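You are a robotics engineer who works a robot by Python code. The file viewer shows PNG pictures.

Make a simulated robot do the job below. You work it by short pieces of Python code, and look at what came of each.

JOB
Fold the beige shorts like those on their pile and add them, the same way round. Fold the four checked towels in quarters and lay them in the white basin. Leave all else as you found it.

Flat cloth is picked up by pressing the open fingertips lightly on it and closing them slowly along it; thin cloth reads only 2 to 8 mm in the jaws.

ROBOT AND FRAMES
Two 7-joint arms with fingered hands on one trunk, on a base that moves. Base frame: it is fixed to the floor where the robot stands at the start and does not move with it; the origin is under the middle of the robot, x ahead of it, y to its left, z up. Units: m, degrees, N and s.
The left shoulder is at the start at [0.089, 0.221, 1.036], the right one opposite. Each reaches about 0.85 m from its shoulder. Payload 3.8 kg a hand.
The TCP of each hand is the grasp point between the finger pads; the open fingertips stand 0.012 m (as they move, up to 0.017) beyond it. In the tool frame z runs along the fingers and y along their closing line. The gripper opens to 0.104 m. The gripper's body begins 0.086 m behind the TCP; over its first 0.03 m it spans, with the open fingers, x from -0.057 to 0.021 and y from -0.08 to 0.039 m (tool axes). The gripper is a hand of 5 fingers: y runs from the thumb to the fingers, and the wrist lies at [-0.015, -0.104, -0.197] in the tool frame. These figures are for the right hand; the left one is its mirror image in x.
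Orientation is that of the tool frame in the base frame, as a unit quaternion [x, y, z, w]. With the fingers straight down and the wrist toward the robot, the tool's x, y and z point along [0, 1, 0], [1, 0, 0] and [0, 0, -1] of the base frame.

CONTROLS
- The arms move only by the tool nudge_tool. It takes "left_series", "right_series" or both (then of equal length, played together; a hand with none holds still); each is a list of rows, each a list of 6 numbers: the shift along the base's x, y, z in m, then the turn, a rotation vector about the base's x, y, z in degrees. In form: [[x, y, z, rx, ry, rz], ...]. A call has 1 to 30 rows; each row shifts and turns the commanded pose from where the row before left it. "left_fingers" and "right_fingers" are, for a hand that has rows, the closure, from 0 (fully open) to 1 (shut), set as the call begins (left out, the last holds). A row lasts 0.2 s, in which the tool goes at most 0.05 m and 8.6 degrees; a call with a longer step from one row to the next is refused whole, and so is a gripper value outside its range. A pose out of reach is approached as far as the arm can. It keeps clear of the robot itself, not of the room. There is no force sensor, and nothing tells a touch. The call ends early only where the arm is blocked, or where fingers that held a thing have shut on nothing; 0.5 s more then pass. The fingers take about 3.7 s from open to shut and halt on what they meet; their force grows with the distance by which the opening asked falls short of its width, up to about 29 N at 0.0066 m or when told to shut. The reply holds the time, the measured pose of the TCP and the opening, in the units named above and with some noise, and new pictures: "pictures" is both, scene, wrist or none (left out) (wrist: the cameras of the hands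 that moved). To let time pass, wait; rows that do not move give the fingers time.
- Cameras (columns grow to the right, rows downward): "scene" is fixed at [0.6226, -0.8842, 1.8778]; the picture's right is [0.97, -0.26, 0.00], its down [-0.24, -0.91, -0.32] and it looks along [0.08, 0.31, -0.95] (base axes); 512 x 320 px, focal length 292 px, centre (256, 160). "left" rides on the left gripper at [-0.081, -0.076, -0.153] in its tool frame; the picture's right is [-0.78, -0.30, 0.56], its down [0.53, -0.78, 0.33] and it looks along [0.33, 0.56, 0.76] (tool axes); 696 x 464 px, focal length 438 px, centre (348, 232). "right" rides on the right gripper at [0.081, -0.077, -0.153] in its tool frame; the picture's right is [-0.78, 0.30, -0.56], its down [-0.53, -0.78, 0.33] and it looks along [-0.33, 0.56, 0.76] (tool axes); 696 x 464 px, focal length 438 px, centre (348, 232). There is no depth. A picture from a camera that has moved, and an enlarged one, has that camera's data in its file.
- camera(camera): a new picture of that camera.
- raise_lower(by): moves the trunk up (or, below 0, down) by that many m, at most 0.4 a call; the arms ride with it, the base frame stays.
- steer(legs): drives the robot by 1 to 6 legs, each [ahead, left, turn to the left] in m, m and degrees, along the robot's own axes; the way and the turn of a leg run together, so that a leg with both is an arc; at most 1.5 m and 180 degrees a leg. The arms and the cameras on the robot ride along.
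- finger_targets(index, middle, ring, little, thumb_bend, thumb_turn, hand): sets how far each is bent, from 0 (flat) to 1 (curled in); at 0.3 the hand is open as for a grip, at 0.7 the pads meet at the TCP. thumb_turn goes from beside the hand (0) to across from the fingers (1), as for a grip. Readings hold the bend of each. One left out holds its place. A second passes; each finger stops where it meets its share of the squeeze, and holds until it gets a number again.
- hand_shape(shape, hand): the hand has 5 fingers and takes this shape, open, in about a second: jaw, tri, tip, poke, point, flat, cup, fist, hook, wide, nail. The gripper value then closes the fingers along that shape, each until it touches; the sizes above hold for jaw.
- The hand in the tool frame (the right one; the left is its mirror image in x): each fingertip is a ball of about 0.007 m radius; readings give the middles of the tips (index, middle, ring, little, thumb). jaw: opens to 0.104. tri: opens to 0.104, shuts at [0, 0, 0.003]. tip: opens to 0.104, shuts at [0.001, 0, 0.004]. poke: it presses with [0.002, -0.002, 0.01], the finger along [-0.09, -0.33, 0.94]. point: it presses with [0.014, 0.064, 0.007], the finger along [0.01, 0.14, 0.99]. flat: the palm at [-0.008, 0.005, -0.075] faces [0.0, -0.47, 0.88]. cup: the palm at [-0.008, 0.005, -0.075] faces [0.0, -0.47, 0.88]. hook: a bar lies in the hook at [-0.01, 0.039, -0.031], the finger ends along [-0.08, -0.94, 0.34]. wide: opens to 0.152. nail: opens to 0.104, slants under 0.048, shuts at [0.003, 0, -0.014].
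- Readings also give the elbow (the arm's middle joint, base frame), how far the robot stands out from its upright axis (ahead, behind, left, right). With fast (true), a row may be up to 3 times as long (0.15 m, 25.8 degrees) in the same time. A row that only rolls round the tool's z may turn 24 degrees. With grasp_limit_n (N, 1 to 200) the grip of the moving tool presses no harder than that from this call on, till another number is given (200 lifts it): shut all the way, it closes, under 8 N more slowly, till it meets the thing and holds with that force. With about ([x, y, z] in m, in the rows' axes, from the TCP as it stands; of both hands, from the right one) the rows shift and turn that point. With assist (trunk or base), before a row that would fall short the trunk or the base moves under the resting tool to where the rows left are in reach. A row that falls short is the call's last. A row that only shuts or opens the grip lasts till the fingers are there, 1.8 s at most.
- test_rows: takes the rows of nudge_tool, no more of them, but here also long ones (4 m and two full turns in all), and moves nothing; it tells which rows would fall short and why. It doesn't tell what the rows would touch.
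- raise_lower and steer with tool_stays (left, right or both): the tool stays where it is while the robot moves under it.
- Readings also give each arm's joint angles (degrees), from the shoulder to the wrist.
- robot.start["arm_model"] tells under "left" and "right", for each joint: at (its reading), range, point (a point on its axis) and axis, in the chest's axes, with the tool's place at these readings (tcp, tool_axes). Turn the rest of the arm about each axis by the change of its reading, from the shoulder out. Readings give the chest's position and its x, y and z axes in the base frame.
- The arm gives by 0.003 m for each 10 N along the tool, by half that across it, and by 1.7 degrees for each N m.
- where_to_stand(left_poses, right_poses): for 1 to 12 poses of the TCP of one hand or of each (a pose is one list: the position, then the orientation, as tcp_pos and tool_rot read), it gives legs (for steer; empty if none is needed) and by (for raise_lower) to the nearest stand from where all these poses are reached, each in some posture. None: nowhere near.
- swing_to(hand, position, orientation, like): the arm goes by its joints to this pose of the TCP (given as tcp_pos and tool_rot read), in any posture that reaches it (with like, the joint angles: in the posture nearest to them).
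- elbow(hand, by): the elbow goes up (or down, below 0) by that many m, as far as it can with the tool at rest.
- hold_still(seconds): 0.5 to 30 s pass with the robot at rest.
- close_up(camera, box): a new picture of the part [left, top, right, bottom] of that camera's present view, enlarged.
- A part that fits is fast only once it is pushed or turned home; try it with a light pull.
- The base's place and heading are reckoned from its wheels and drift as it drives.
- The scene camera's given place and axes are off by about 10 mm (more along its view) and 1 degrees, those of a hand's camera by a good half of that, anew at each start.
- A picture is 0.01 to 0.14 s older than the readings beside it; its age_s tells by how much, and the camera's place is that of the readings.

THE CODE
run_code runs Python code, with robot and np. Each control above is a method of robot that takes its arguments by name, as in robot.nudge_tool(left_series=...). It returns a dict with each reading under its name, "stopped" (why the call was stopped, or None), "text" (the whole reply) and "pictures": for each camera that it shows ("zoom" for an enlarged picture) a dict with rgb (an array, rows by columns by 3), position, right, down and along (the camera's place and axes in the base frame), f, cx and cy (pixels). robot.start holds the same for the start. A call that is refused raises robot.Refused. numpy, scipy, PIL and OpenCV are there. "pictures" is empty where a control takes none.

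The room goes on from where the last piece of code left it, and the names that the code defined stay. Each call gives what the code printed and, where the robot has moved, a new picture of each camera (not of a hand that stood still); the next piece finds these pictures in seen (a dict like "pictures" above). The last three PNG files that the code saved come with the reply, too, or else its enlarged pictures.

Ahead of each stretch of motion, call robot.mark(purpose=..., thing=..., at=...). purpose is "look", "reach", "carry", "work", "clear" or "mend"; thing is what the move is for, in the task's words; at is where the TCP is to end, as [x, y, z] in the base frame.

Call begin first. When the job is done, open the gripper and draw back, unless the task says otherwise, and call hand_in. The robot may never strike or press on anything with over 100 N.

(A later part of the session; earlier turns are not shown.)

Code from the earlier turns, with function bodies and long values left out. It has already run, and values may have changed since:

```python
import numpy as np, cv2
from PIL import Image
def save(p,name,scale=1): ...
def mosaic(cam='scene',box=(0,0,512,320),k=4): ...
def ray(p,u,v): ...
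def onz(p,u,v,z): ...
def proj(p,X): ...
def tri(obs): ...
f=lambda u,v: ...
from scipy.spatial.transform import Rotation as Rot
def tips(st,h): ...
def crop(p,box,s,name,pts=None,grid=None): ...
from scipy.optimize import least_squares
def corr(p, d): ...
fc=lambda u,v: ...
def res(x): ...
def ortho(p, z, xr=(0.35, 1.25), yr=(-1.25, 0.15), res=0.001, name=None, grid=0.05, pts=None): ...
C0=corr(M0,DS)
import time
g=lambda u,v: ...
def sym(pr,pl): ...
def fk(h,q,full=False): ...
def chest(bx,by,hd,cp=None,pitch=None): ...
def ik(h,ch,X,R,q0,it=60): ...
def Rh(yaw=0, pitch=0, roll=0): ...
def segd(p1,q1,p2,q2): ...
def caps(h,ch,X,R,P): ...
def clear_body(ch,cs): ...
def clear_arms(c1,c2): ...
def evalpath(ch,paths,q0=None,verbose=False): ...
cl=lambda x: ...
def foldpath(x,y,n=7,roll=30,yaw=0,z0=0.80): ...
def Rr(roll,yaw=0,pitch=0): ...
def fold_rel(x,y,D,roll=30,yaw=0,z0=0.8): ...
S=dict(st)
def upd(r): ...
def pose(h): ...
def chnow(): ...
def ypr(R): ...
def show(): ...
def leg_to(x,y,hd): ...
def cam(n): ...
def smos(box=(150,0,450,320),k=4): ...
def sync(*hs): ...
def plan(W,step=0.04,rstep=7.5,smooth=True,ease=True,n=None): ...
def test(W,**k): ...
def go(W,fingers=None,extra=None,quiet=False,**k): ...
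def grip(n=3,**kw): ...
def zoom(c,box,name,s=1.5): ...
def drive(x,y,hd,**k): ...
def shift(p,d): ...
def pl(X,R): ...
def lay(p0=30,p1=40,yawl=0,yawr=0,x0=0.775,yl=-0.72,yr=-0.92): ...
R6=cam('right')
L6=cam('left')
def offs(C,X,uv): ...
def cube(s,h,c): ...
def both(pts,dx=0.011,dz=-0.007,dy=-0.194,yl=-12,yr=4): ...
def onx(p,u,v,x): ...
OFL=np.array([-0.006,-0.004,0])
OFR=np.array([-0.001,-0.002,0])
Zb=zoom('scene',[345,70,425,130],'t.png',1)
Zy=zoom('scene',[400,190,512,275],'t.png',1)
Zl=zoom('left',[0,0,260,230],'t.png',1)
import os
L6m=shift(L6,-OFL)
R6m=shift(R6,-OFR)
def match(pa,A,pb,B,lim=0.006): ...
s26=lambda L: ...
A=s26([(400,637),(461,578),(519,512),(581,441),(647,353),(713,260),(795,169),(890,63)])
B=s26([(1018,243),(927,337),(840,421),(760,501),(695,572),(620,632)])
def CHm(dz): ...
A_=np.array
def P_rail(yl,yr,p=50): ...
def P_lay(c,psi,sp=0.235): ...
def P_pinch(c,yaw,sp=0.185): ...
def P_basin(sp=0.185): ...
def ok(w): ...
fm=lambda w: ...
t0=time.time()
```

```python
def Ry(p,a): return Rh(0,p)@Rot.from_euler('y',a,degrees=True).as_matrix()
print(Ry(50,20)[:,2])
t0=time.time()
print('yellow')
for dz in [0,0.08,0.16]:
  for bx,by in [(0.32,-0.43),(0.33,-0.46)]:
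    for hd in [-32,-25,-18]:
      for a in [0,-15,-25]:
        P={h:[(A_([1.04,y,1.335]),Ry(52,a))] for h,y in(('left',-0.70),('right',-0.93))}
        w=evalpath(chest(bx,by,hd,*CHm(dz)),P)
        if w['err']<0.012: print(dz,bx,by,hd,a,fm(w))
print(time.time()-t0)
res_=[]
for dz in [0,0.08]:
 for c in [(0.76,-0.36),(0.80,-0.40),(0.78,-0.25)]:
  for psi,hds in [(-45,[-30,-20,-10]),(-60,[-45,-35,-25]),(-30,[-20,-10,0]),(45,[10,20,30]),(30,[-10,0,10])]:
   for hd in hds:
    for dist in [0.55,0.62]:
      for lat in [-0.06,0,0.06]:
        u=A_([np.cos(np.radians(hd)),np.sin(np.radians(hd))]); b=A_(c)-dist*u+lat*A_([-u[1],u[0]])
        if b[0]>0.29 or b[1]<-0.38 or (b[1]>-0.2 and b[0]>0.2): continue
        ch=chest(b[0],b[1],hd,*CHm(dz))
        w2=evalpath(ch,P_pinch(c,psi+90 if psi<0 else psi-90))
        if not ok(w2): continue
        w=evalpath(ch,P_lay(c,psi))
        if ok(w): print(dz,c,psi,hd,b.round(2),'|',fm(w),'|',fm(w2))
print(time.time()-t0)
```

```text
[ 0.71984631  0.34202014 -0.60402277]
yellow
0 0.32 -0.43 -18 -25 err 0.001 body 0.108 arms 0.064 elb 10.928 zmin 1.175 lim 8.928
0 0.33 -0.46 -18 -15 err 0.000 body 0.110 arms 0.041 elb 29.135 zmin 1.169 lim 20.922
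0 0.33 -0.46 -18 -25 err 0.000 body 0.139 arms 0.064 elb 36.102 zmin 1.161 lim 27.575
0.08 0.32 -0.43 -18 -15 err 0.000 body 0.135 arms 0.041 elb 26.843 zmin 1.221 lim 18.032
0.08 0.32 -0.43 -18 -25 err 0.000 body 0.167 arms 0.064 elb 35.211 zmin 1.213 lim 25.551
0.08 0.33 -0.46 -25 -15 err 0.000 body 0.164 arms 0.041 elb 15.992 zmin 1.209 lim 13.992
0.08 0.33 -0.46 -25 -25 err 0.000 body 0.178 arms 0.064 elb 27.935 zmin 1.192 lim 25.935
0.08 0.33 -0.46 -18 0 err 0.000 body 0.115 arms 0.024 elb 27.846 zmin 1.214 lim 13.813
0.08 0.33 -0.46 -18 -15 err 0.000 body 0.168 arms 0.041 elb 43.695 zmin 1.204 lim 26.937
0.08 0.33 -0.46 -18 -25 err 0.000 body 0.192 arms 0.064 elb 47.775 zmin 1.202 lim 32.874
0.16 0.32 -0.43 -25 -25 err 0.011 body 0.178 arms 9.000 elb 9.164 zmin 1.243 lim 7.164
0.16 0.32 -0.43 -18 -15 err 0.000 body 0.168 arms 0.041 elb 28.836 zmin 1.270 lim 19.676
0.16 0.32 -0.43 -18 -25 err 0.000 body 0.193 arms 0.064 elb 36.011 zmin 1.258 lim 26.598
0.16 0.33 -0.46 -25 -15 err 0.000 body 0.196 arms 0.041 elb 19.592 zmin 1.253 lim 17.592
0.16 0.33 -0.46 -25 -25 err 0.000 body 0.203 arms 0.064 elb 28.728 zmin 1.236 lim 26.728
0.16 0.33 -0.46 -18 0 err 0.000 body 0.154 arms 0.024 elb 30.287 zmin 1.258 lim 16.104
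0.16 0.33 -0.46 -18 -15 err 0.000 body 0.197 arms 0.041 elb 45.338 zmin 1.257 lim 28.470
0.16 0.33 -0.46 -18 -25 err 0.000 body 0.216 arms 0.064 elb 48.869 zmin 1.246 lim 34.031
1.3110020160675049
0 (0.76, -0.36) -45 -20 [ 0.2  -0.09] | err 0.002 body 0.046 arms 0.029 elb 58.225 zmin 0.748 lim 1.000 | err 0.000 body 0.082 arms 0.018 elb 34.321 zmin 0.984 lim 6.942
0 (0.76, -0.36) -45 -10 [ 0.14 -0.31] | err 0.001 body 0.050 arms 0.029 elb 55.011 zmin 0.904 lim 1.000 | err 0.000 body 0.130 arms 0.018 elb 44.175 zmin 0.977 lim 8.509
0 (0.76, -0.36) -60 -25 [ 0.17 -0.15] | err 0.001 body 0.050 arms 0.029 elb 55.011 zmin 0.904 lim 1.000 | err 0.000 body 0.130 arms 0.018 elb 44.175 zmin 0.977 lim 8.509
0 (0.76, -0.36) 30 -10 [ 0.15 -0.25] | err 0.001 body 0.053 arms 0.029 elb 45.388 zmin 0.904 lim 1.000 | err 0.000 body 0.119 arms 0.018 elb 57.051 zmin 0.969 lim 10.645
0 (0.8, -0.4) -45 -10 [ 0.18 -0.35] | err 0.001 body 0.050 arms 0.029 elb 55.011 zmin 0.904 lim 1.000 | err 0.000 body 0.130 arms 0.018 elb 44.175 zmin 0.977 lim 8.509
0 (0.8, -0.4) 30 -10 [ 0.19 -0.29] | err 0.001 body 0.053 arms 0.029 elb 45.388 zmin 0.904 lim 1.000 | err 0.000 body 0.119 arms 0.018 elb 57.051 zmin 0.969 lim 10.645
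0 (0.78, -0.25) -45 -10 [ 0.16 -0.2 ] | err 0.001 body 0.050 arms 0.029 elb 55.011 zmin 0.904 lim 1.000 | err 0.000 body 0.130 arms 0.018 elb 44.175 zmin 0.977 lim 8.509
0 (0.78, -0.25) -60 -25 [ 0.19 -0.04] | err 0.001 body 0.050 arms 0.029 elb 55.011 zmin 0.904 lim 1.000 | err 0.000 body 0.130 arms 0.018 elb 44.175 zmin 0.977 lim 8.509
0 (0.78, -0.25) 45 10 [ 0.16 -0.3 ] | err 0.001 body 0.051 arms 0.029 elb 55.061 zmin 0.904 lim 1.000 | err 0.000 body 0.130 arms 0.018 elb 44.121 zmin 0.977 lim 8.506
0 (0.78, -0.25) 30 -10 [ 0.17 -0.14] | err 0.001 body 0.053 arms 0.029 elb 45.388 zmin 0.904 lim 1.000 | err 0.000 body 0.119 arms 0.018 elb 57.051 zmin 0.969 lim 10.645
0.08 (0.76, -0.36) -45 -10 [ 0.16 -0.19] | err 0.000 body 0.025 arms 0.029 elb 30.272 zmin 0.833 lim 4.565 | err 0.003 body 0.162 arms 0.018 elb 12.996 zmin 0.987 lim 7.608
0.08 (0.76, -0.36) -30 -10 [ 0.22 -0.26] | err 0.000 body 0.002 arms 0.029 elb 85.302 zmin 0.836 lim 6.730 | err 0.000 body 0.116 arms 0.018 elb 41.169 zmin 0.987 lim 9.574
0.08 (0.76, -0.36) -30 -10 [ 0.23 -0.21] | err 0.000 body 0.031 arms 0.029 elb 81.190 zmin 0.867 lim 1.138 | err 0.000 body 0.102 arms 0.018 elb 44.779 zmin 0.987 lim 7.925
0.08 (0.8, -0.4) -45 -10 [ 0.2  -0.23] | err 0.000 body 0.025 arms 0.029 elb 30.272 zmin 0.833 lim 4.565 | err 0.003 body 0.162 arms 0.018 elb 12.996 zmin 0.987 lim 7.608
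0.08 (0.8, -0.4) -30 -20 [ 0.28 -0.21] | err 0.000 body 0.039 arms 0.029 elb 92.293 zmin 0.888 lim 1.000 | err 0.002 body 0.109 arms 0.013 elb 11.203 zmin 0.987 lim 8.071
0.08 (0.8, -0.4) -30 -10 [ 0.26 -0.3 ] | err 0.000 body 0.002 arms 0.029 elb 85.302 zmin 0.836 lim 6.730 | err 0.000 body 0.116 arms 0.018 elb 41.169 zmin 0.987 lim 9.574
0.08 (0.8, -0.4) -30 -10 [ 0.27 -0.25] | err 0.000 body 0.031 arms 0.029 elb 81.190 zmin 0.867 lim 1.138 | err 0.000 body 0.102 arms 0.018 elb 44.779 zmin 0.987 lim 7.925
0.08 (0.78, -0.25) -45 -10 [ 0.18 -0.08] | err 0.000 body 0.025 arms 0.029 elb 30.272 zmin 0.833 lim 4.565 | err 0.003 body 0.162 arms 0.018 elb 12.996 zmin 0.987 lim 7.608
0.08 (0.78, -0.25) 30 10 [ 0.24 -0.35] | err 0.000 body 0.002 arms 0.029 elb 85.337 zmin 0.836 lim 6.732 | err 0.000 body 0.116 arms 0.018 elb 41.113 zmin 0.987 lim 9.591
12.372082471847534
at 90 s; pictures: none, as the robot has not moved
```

```python
def P_lay(c,psi,sp=0.235,pe=30):
    u=A_([np.cos(np.radians(psi)),np.sin(np.radians(psi)),0]); n=A_([-u[1],u[0],0]); c=A_([c[0],c[1],0])
    return {h:[(c+0.15*u+s*sp/2*n+[0,0,1.04],Rh(psi,35)),(c+0.02*u+s*sp/2*n+[0,0,0.92],Rh(psi,33)),(c-0.105*u+s*sp/2*n+[0,0,0.815],Rh(psi,pe)),(c-0.125*u+s*sp/2*n+[0,0,0.85],Rh(psi,pe-12))] for h,s in(('left',1),('right',-1))}
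def score(w): return min(w['lim']/15,w['body']/0.04,w['elb']/35,(w['zmin']-0.84)/0.05) if w['err']<0.002 else -1-w['err']
t0=time.time();out=[]
for dz in [0,0.06]:
  ch=chest(0,0,0,*CHm(dz))
  for psi in [20,30,40,50]:
    for d in [0.52,0.56,0.60,0.64]:
      for lat in [-0.12,-0.06,0,0.06,0.12]:
        w2=evalpath(ch,P_pinch((d,lat),psi-90))
        if score(w2)<0.2: continue
        w=evalpath(ch,P_lay((d,lat),psi)); out.append((min(score(w),score(w2)),dz,psi,d,lat,fm(w),fm(w2)))
out.sort(reverse=True)
for o in out[:14]: print(round(o[0],2),o[1:])
print(time.time()-t0)
```

```text
0.24 (0, 40, 0.56, 0, 'err 0.000 body 0.019 arms 0.029 elb 71.988 zmin 0.934 lim 3.547', 'err 0.000 body 0.072 arms 0.018 elb 79.881 zmin 0.964 lim 9.706')
0.23 (0, 30, 0.56, -0.06, 'err 0.000 body 0.015 arms 0.029 elb 82.180 zmin 0.934 lim 3.515', 'err 0.000 body 0.078 arms 0.018 elb 65.900 zmin 0.964 lim 7.057')
0.19 (0, 40, 0.6, -0.06, 'err 0.000 body 0.050 arms 0.029 elb 58.804 zmin 0.934 lim 2.789', 'err 0.000 body 0.117 arms 0.018 elb 61.530 zmin 0.968 lim 8.776')
0.17 (0, 40, 0.64, -0.06, 'err 0.000 body 0.077 arms 0.029 elb 35.385 zmin 0.934 lim 2.604', 'err 0.000 body 0.150 arms 0.018 elb 40.492 zmin 0.981 lim 10.202')
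0.16 (0, 40, 0.56, -0.06, 'err 0.000 body 0.022 arms 0.029 elb 74.326 zmin 0.934 lim 2.433', 'err 0.000 body 0.082 arms 0.018 elb 76.333 zmin 0.964 lim 7.744')
0.16 (0, 40, 0.6, 0, 'err 0.000 body 0.051 arms 0.029 elb 55.950 zmin 0.934 lim 2.395', 'err 0.000 body 0.104 arms 0.018 elb 65.643 zmin 0.966 lim 10.287')
0.15 (0, 30, 0.6, -0.12, 'err 0.000 body 0.050 arms 0.029 elb 68.276 zmin 0.934 lim 2.314', 'err 0.000 body 0.128 arms 0.018 elb 36.344 zmin 0.985 lim 5.496')
0.15 (0, 50, 0.6, 0, 'err 0.000 body 0.055 arms 0.029 elb 42.873 zmin 0.914 lim 2.217', 'err 0.000 body 0.114 arms 0.018 elb 76.138 zmin 0.967 lim 12.425')
0.15 (0, 20, 0.56, -0.12, 'err 0.000 body 0.019 arms 0.029 elb 89.109 zmin 0.934 lim 2.210', 'err 0.000 body 0.093 arms 0.018 elb 43.413 zmin 0.978 lim 4.402')
0.14 (0, 30, 0.56, -0.12, 'err 0.000 body 0.022 arms 0.029 elb 81.875 zmin 0.934 lim 2.169', 'err 0.000 body 0.093 arms 0.018 elb 58.575 zmin 0.969 lim 4.432')
0.13 (0, 30, 0.6, -0.06, 'err 0.000 body 0.048 arms 0.029 elb 68.618 zmin 0.934 lim 1.928', 'err 0.000 body 0.110 arms 0.018 elb 47.441 zmin 0.974 lim 7.572')
0.11 (0, 50, 0.6, 0.06, 'err 0.000 body 0.061 arms 0.029 elb 32.817 zmin 0.930 lim 1.718', 'err 0.000 body 0.104 arms 0.018 elb 77.228 zmin 0.968 lim 13.277')
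0.07 (0, 40, 0.64, 0, 'err 0.000 body 0.082 arms 0.029 elb 29.784 zmin 0.934 lim 1.122', 'err 0.000 body 0.134 arms 0.018 elb 46.564 zmin 0.975 lim 11.069')
0.07 (0.06, 50, 0.56, 0, 'err 0.000 body 0.076 arms 0.029 elb 57.179 zmin 0.934 lim 1.073', 'err 0.000 body 0.125 arms 0.018 elb 78.564 zmin 0.987 lim 8.852')
10.202593326568604
at 90 s; pictures: none, as the robot has not moved
```

```python
robot.mark(purpose='reach',thing='blue checked towel',at=[1.04,-0.588,1.335])
r=drive(0.275,-0.385,-6)
dv=lambda p:A_([np.sin(np.radians(p)),0,-np.cos(np.radians(p))])
RC=A_([1.038,0,1.331])
pre=lambda y,p,b:RC+[0,y,0]-b*dv(p)
W={'left':[([0.80,-0.44,1.17],Rh(5,38)),([0.90,-0.37,1.36],Rh(0,48)),(pre(-0.358,50,0.085),Rh(0,50))],
   'right':[([0.83,-0.65,1.17],Rh(12,38)),([0.90,-0.595,1.36],Rh(2,48)),(pre(-0.592,50,0.085),Rh(0,50))]}
test(W)
W2={h:W[h]+[(pre(W[h][-1][0][1],50,-0.008),Rh(0,50))] for h in W}; test(W2)
```

```text
t 91.7 base [0.2826, -0.3845, -5.8] chest [0.2713, -0.3828, 1.2176] trunk [-0.289, 0.167]
  left [ 0.7101 -0.5601  0.9696] ypr [10.6 24.3  0.2] w 0.0401 q [64.7, -6.5, -85.8, 92.9, -1.4, -113.7, 93.4] elb [0.5751, -0.2531, 1.0751]
  right [ 0.8058 -0.7311  0.9632] ypr [29.6 23.8  0.1] w 0.0398 q [21.2, 61.6, -17.3, 99.1, 90.2, -39.3, -30.9] elb [0.3328, -0.865, 1.0829]
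rows 15 | every row is in reach
{'err': 0.0, 'body': 0.061, 'arms': 0.023, 'elb': 79.829, 'zmin': 0.982, 'lim': 3.632}
rows 18 | every row is in reach
{'err': 0.0, 'body': 0.059, 'arms': 0.023, 'elb': 63.106, 'zmin': 0.981, 'lim': 3.657}
at 92 s; pictures: scene, right, left
```

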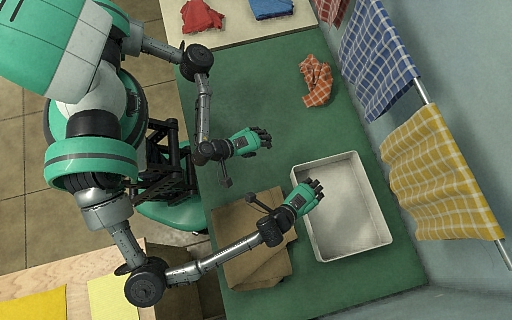

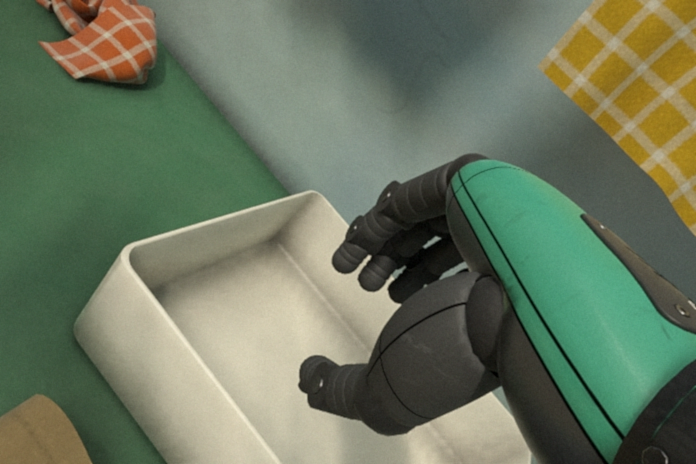

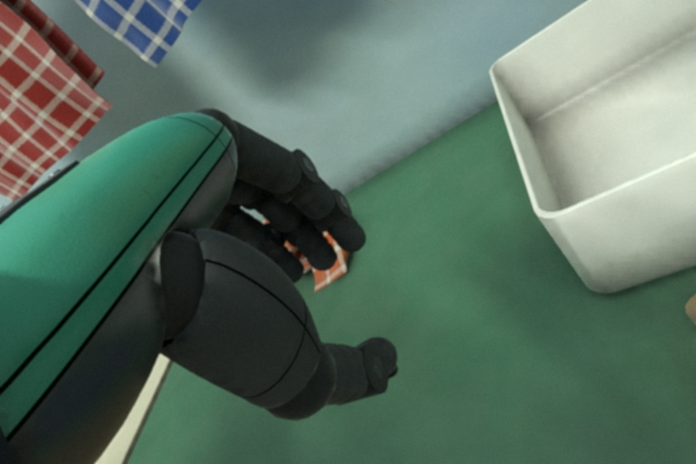

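```python
L8=cam('left');R8=cam('right'); sync()
r=go({h:W[h][:1] for h in W},fingers={'left':0.5,'right':0.5})
L9=cam('left');R9=cam('right')
r=go({h:W[h][1:] for h in W}); show()
L10=cam('left');R10=cam('right')
Image.fromarray(np.hstack([L9['rgb'],R9['rgb']]).astype(np.uint8)).save('a.png')
C10=smos((330,0,480,130),6); save(C10,'b.png',1.4)
```

```text
left [ 0.7991 -0.4394  1.1706] d(mm) [-0.9  0.6  0.6] ypr [ 4.9 37.9 -0.1] w 0.0502 bend [0.5, 0.5, 0.5, 0.5, 0.52, 1.0]
right [ 0.8296 -0.6493  1.1703] d(mm) [-0.4  0.7  0.3] ypr [11.7 37.8  0.1] w 0.0499 bend [0.5, 0.5, 0.5, 0.5, 0.51, 1.0]
left [ 0.9721 -0.3571  1.3855] d(mm) [-0.8  0.9 -0.1] ypr [ 0.  49.8  0.2] w 0.0504 bend [0.5, 0.5, 0.5, 0.5, 0.52, 1.0]
right [ 0.9725 -0.5917  1.3861] d(mm) [-0.4  0.3  0.5] ypr [ 0.3 50.3 -0.2] w 0.0502 bend [0.5, 0.5, 0.5, 0.5, 0.51, 1.0]
t 96.5 base [0.2826, -0.3845, -5.8] chest [0.2706, -0.3824, 1.2179] trunk [-0.289, 0.167]
  left [ 0.9721 -0.3571  1.3855] ypr [ 0.  49.8  0.2] w 0.0504 q [99.2, 23.0, -59.0, 82.1, 16.4, -72.2, 53.5] elb [0.6158, -0.103, 1.2539]
  right [ 0.9725 -0.5917  1.3861] ypr [ 0.3 50.3 -0.2] w 0.0502 q [85.3, 21.2, -34.3, 79.9, 20.9, -60.5, 27.4] elb [0.5569, -0.7231, 1.1959]
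at 97 s; pictures: scene, right, left, a.png, b.png
```

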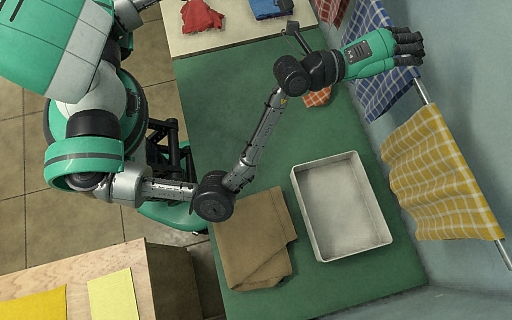

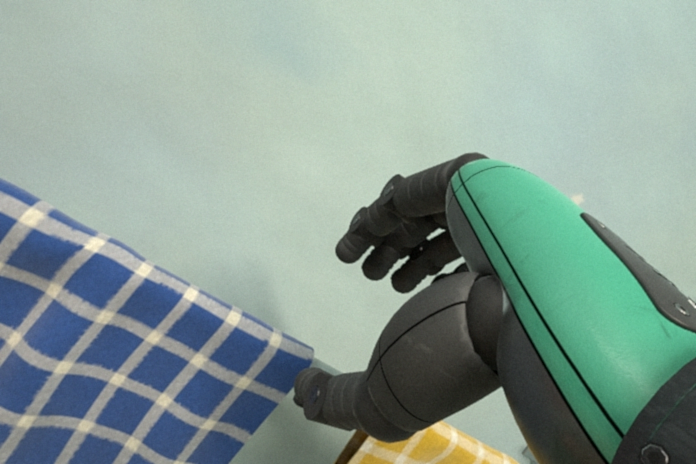

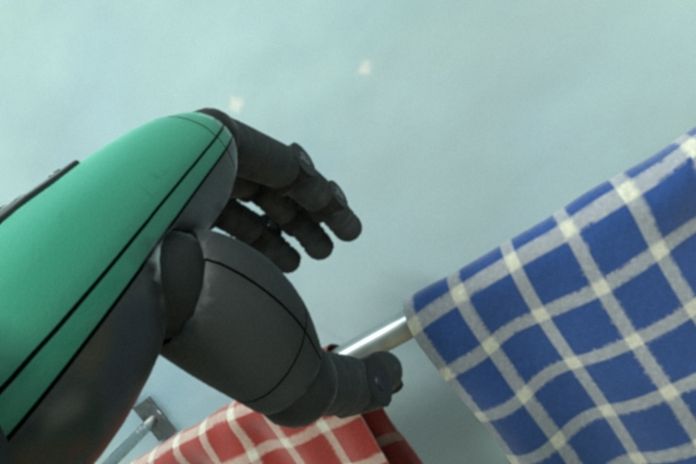

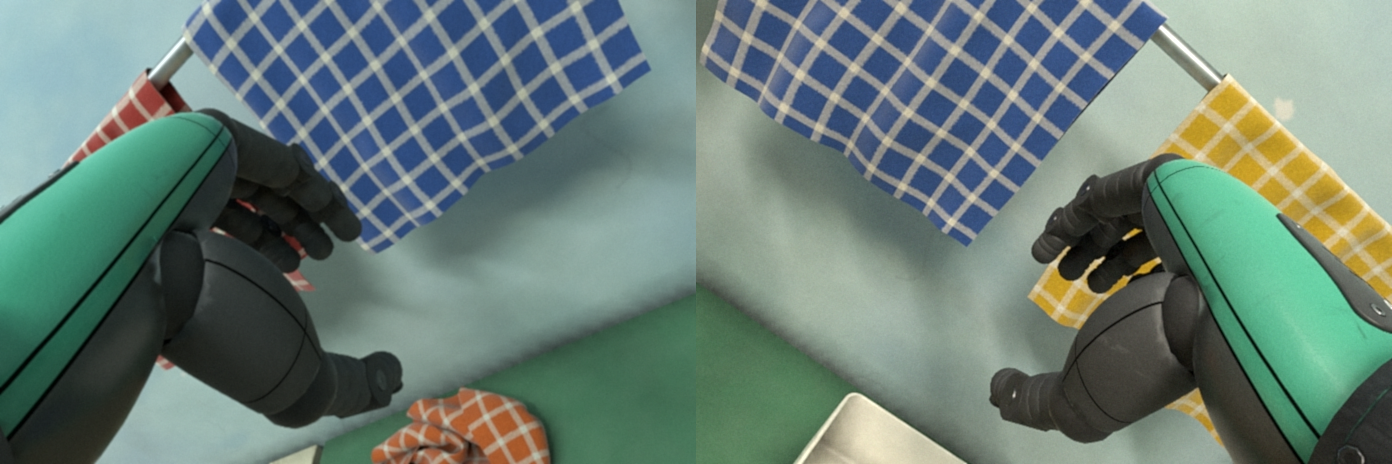

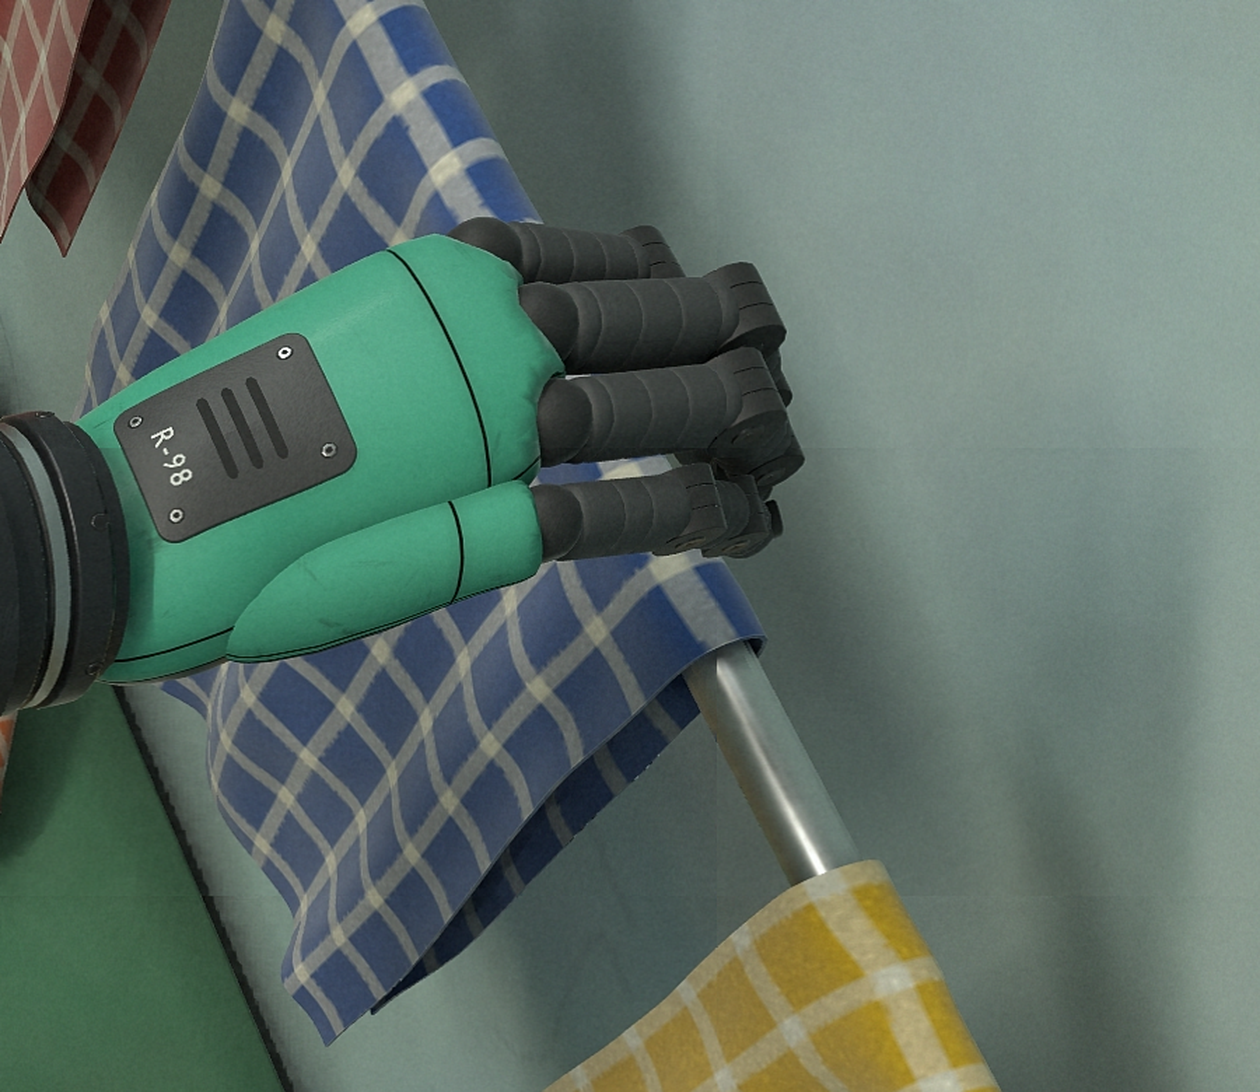

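```python
def pair(pa,ba,pb,bb,s,name):
    crop(pa,ba,s,'t1.png',None,10); crop(pb,bb,s,'t2.png',None,10)
    a=np.array(Image.open('t1.png'));b=np.array(Image.open('t2.png')); H=max(a.shape[0],b.shape[0])
    pad=lambda x:np.vstack([x,np.zeros((H-x.shape[0],x.shape[1],3),np.uint8)])
    Image.fromarray(np.hstack([pad(a),pad(b)])).save(name); os.remove('t1.png'); os.remove('t2.png')
pair(L9,(130,0,290,130),L10,(380,250,540,400),4.5,'a.png')
pair(R9,(390,0,550,130),R10,(180,290,340,440),4.5,'b.png')
```

```text
at 97 s; pictures: a.png, b.png
```

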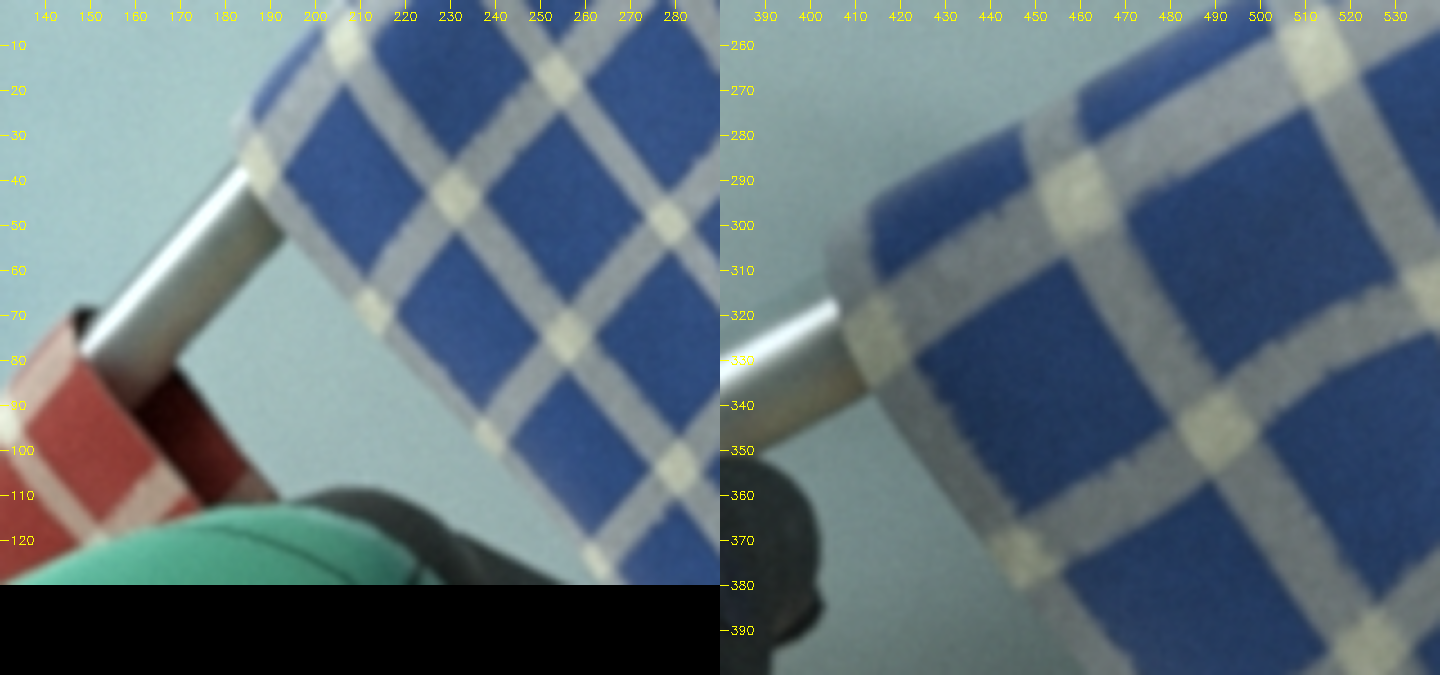

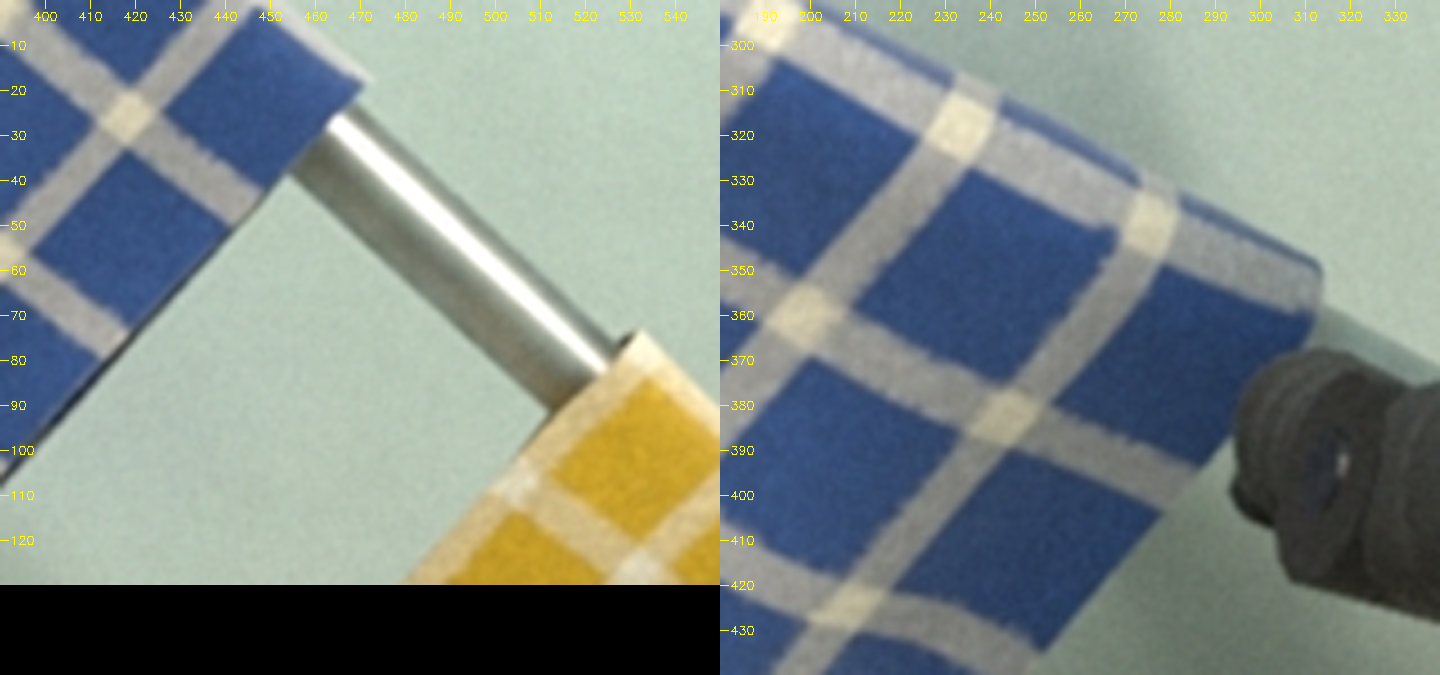

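```python
for a,b in [((187.5,36.5),(414.5,324.5)),((207,9),(459.5,293.5)),((213,69),(447,374)),((231.5,43.5),(490,345))]: print('L',tri([(L9,*a),(L10,*b)]))
for a,b in [((418,26),(244.5,383)),((450,2),(276,340)),((445,47),(282,399)),((470,17),(312,355))]: print('R',tri([(R9,*a),(R10,*b)]))
def railaxis(obs):
    # rays through the rail's silhouette edges; axis roughly along y. obs: (pic,u,v,side) side=+1 upper edge,-1 lower
    def r(x):
        out=[]
        for p,u,v,s in obs:
            o,d=ray(p,u,v); n=np.array([-d[2],d[0]]); n/=np.linalg.norm(n)
            out.append((np.array([o[0]-x[0],o[2]-x[1]])@n)-s*x[2])
        return out
    s=least_squares(r,[1.04,1.33,0.009]); return s.x.round(4),np.round(s.fun,4)
print('left',railaxis([(L9,164,56,1),(L9,175,71.5,-1),(L10,393,322,1),(L10,402,342.5,-1)]))
print('right',railaxis([(R9,496,48,1),(R9,483,65.5,-1),(R10,328,365.5,1)]))
# red and yellow ends
print('red R end top',tri([(L9,147,70),(L10,330,345)]))
```

```text
L (array([ 1.01750768, -0.3528174 ,  1.34527956]), array([0.0007, 0.0007]))
L (array([ 1.01714106, -0.38172825,  1.3480844 ]), array([0.0008, 0.0008]))
L (array([ 1.0165056 , -0.35191462,  1.31396614]), array([0.0005, 0.0005]))
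L (array([ 1.01667708, -0.37949684,  1.31756013]), array([0.0006, 0.0006]))
R (array([ 1.0260342 , -0.59469251,  1.3094194 ]), array([0.0006, 0.0006]))
R (array([ 1.03607329, -0.60052099,  1.33755762]), array([0.0031, 0.0031]))
R (array([ 1.02668974, -0.62033922,  1.31083633]), array([0.0012, 0.0012]))
R (array([ 1.03386814, -0.62175139,  1.34000046]), array([0.0006, 0.0006]))
left (array([1.0252, 1.3436, 0.0065]), array([ 0.0006, -0.0006, -0.0006,  0.0006]))
right (array([1.037 , 1.3294, 0.0077]), array([0., 0., 0.]))
red R end top (array([ 1.02935593, -0.29650811,  1.35467124]), array([0.0021, 0.0021]))
at 97 s; pictures: none, as the robot has not moved
```

```python
RL=A_([1.0255,-0.374,1.3425]);RR=A_([1.037,-0.598,1.330])
W={'left':[(RL-0.03*dv(58),Rh(0,58))],'right':[(RR-0.03*dv(42),Rh(0,42))]}
test({'left':W['left']+[(RL+0.004*dv(58),Rh(0,58))],'right':W['right']+[(RR+0.004*dv(42),Rh(0,42))]})
r=go(W,step=0.025)
L11=cam('left');R11=cam('right')
pair(L11,(290,180,530,420),R11,(180,180,420,440),3,'a.png')
```

```text
rows 4 | every row is in reach
{'err': 0.0, 'body': 0.233, 'arms': 0.026, 'elb': 56.827, 'zmin': 1.203, 'lim': 37.564}
left [ 0.9994 -0.3733  1.3584] d(mm) [-0.7  0.7  0. ] ypr [ 0.3 57.6 -0.3] w 0.0504 bend [0.5, 0.5, 0.5, 0.5, 0.52, 1.0]
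right [ 1.0165 -0.5972  1.3523] d(mm) [-0.4  0.8  0. ] ypr [ 0.1 42.2  0.1] w 0.0502 bend [0.5, 0.5, 0.5, 0.5, 0.51, 1.0]
at 98 s; pictures: scene, right, left, a.png
```

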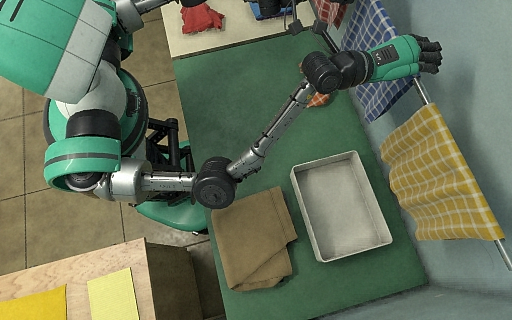

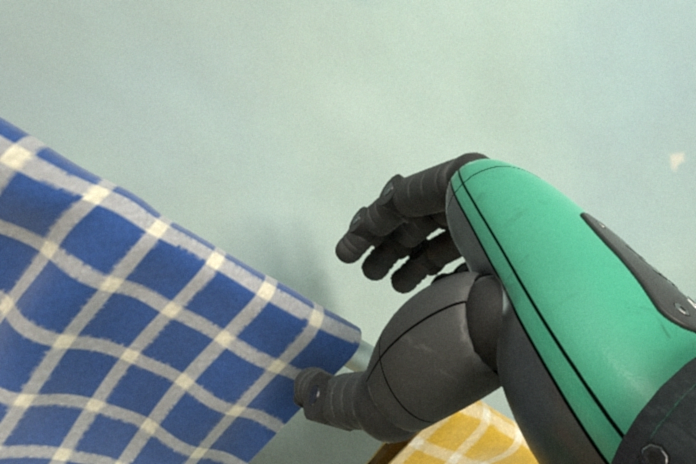

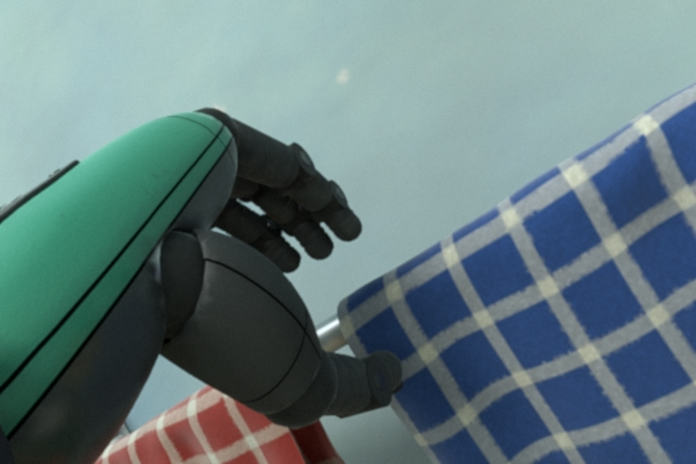

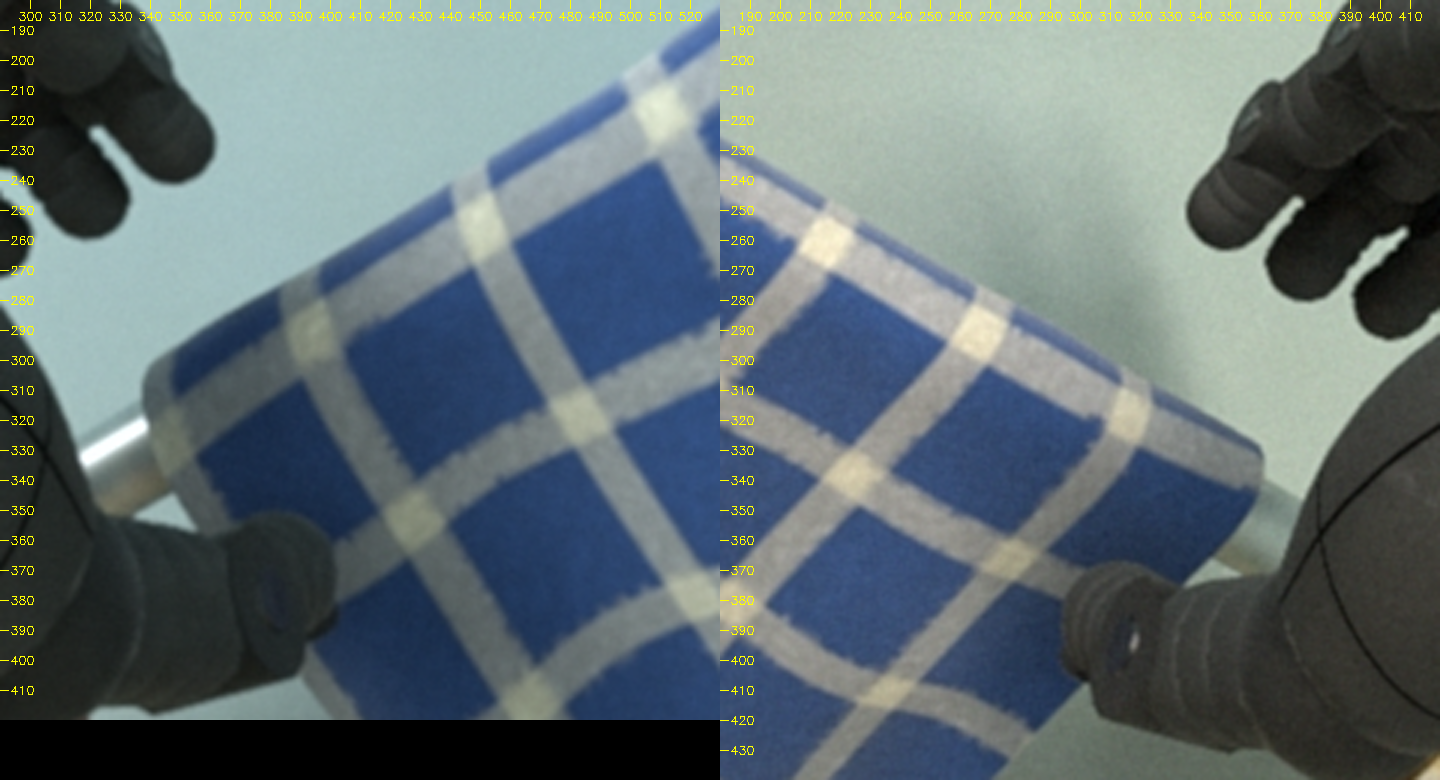

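```python
print(tri([(L9,207,9),(L10,459.5,293.5),(L11,393,291)]),tri([(R9,418,26),(R10,244.5,383),(R11,278,366.5)]),tri([(R10,276,340),(R11,316.5,318)]))
print(railaxis([(L9,164,56,1),(L9,175,71.5,-1),(L11,326,324.5,1),(L11,336,347,-1)]),railaxis([(R9,496,48,1),(R9,483,65.5,-1),(R11,369,345,1),(R11,355,366,-1)]))
r=go({'left':[(RL+0.004*dv(58),None)],'right':[(RR+0.004*dv(42),None)]},step=0.015)
robot.mark(purpose='work',thing='blue checked towel',at=(RR-0.03*dv(42)).tolist())
r=grip(n=2,left=1,right=1,grasp_limit_n=10)
print(S['left_fingertips'],S['right_fingertips'])
L12=cam('left');R12=cam('right')
pair(L12,(250,180,490,420),R12,(200,180,440,420),3,'a.png')
```

```text
(array([ 1.017484  , -0.38160697,  1.34848831]), array([0.0009, 0.0009, 0.0008])) (array([ 1.02598803, -0.59448901,  1.30929061]), array([0.0009, 0.0004, 0.0005])) (array([ 1.03372241, -0.59685559,  1.33705168]), array([0., 0.]))
(array([1.0285, 1.3445, 0.0066]), array([ 0.0006, -0.0005, -0.0006,  0.0005])) (array([1.0385, 1.3298, 0.0071]), array([ 0.0007, -0.0006, -0.0006,  0.0006]))
left [ 1.0285 -0.3726  1.3407] d(mm) [-0.4  1.4  0.3] ypr [ 0.3 57.6 -0.3] w 0.0504 bend [0.5, 0.5, 0.5, 0.5, 0.52, 1.0]
right [ 1.0393 -0.5973  1.3276] d(mm) [-0.4  0.7  0.6] ypr [ 0.1 42.2  0.1] w 0.0502 bend [0.5, 0.5, 0.5, 0.5, 0.51, 1.0]
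left [ 1.0306 -0.3728  1.3423] d(mm) [1.7 1.2 1.9] w 0.001 bend [0.63, 0.67, 0.67, 0.7, 0.68, 1.0] t 103.4
right [ 1.0415 -0.5973  1.3286] d(mm) [1.8 0.7 1.6] w 0.0012 bend [0.64, 0.69, 0.7, 0.71, 0.64, 1.0] t 103.4
[[-0.0059, 0.0111, 0.0059], [0.0109, 0.0098, 0.0055], [0.028, 0.0119, 0.001], [0.0434, 0.0091, -0.0122], [-0.0002, -0.0146, 0.0041]] [[0.0071, 0.0085, 0.0062], [-0.0114, 0.0065, 0.0049], [-0.0271, 0.006, 0.0007], [-0.0432, 0.0072, -0.0118], [-0.0004, -0.0175, 0.004]]
at 103 s; pictures: scene, right, left, a.png
```

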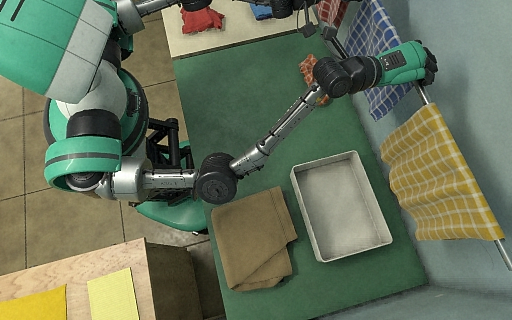

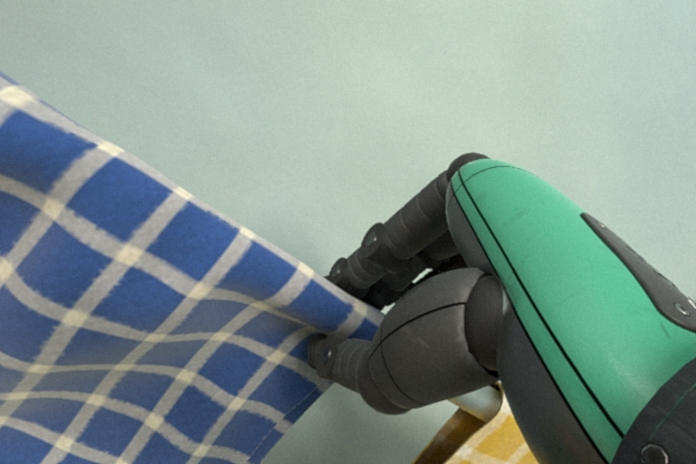

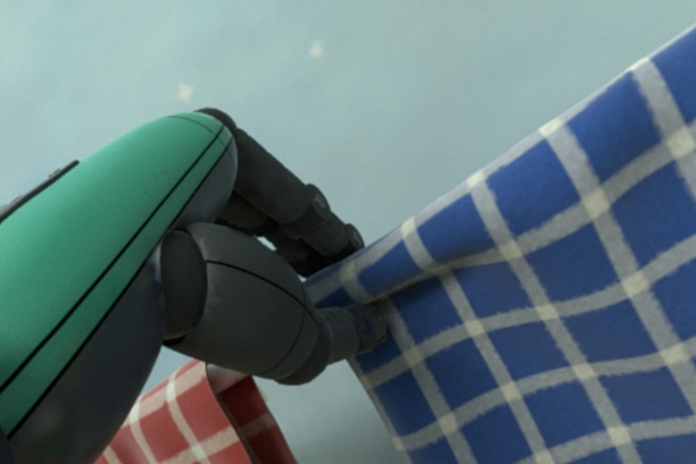

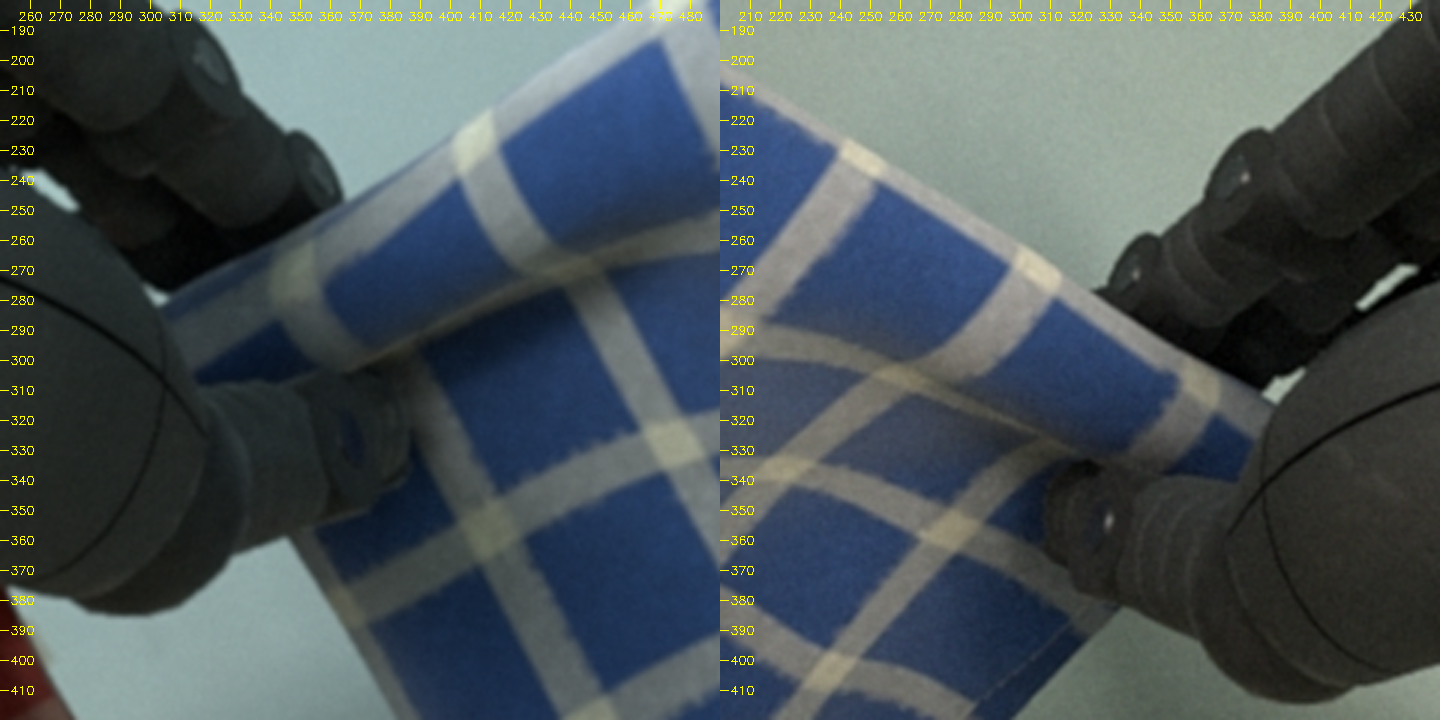

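```python
r=go({'left':[(RL+A_([0.0015,0,0.0015])-0.022*dv(58),None)],'right':[(RR+A_([0.0015,0,0.001])-0.022*dv(42),None)]},step=0.002,ease=False,fingers={'left':1,'right':1})
print(S['left_fingertips'],S['right_fingertips'])
L12=cam('left');R12=cam('right')
pair(L12,(250,180,490,420),R12,(200,180,440,420),3,'a.png')
```

```text
left [ 1.0261 -0.3714  1.3446] d(mm) [ 17.8   2.6 -11.1] ypr [ 0.2 57.   0.2] w 0.0 bend [0.62, 0.64, 0.66, 0.71, 0.69, 1.0]
right [ 1.0402 -0.5978  1.3315] d(mm) [ 16.4   0.2 -15.8] ypr [ 0.1 41.  -0. ] w 0.0 bend [0.65, 0.67, 0.7, 0.71, 0.68, 1.0]
[[-0.0071, 0.0121, 0.0057], [0.0122, 0.0125, 0.0071], [0.0288, 0.0134, -0.0004], [0.042, 0.0068, -0.0114], [-0.0002, -0.0146, 0.0041]] [[0.0065, 0.0069, 0.005], [-0.0128, 0.0066, 0.0065], [-0.0279, 0.0073, 0.0018], [-0.0422, 0.0067, -0.0134], [0.0008, -0.0197, 0.0038]]
at 107 s; pictures: scene, left, a.png
```

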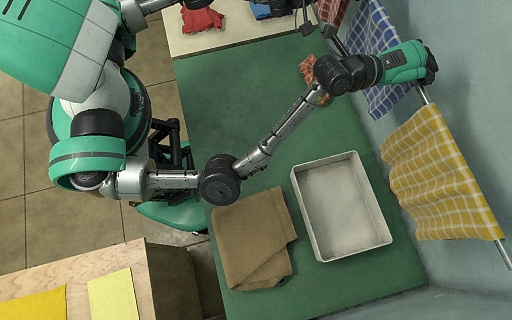

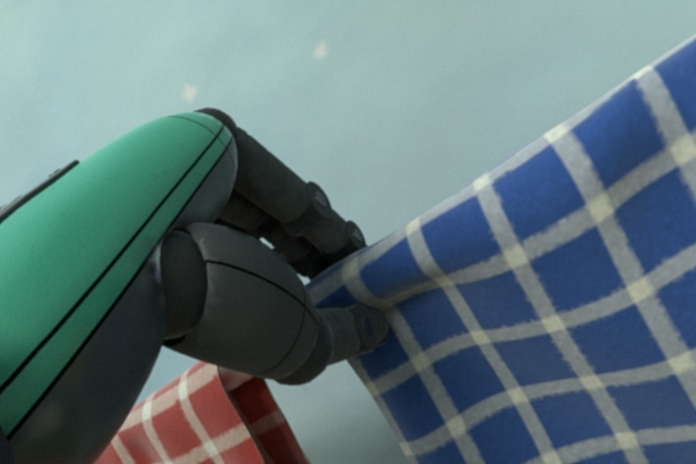

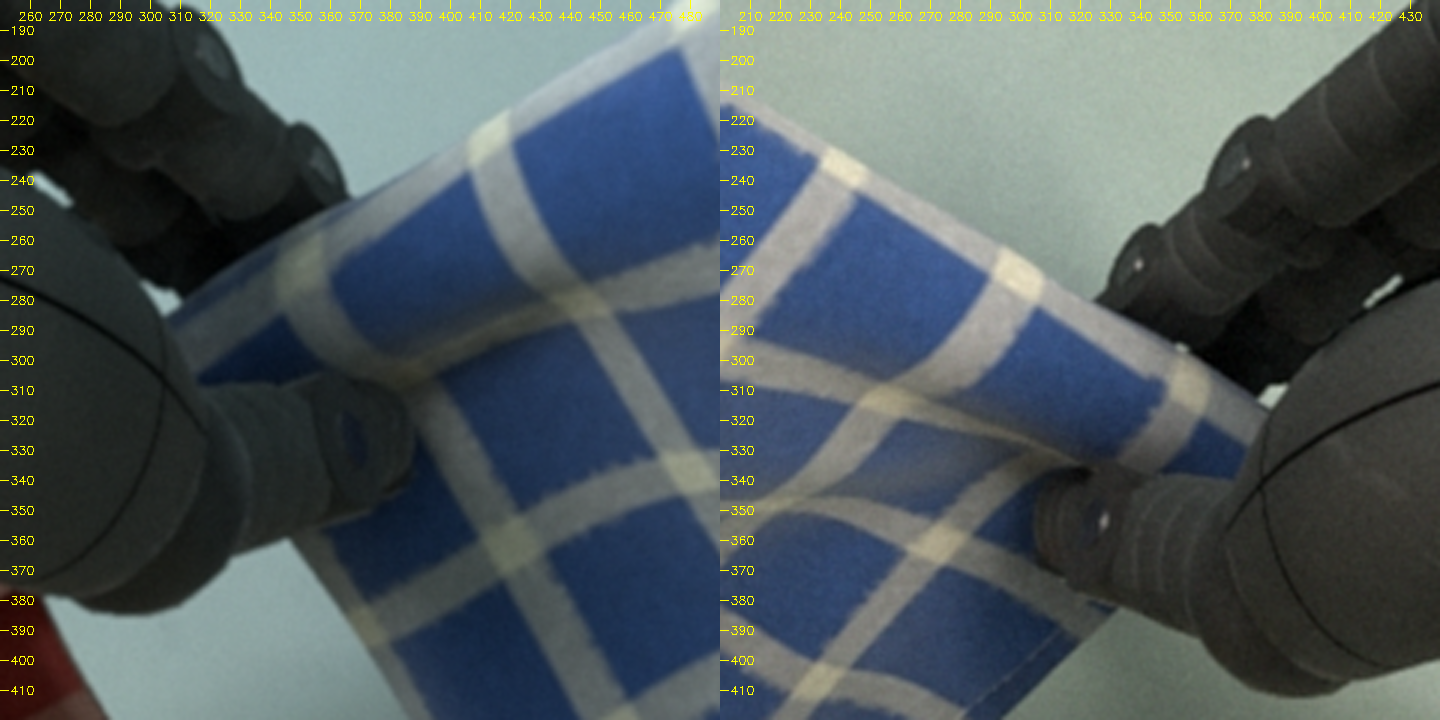

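```python
robot.mark(purpose='mend',thing='blue checked towel',at=RR.tolist())
print(S['chest position'])
r=go({'left':[([1.0295,-0.373,1.3425],None)],'right':[([1.0407,-0.5975,1.3295],None)]},step=0.008,ease=False); show()
print(S['left_fingertips'],S['right_fingertips'])
```

```text
[0.2812, -0.3828, 1.2177]
left [ 1.0293 -0.3716  1.3447] d(mm) [-0.2  1.4  2.2] ypr [-0.2 58.   0.6] w 0.0 bend [0.64, 0.66, 0.67, 0.71, 0.69, 1.0]
right [ 1.0411 -0.5976  1.3291] d(mm) [ 0.4 -0.1 -0.4] ypr [ 0.3 42.1 -0.3] w 0.0 bend [0.68, 0.69, 0.7, 0.71, 0.66, 1.0]
t 108.0 base [0.2822, -0.3845, -5.8] chest [0.2707, -0.3827, 1.218] trunk [-0.289, 0.167]
  left [ 1.0293 -0.3716  1.3447] ypr [-0.2 58.   0.6] w 0.0 q [94.0, 19.9, -63.7, 73.8, 1.5, -58.9, 63.5] elb [0.6209, -0.12, 1.227]
  right [ 1.0411 -0.5976  1.3291] ypr [ 0.3 42.1 -0.3] w 0.0 q [90.3, 13.7, -36.9, 56.1, 24.9, -52.6, 20.4] elb [0.5702, -0.687, 1.2191]
[[-0.0068, 0.01, 0.0057], [0.0117, 0.0087, 0.0064], [0.0285, 0.0117, -0.0001], [0.0417, 0.0065, -0.012], [0.0009, -0.0147, 0.0037]] [[0.006, 0.0056, 0.0042], [-0.013, 0.0058, 0.0063], [-0.0283, 0.0066, 0.0003], [-0.0422, 0.0067, -0.0134], [0.0002, -0.0183, 0.0043]]
at 108 s; pictures: scene, left
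```

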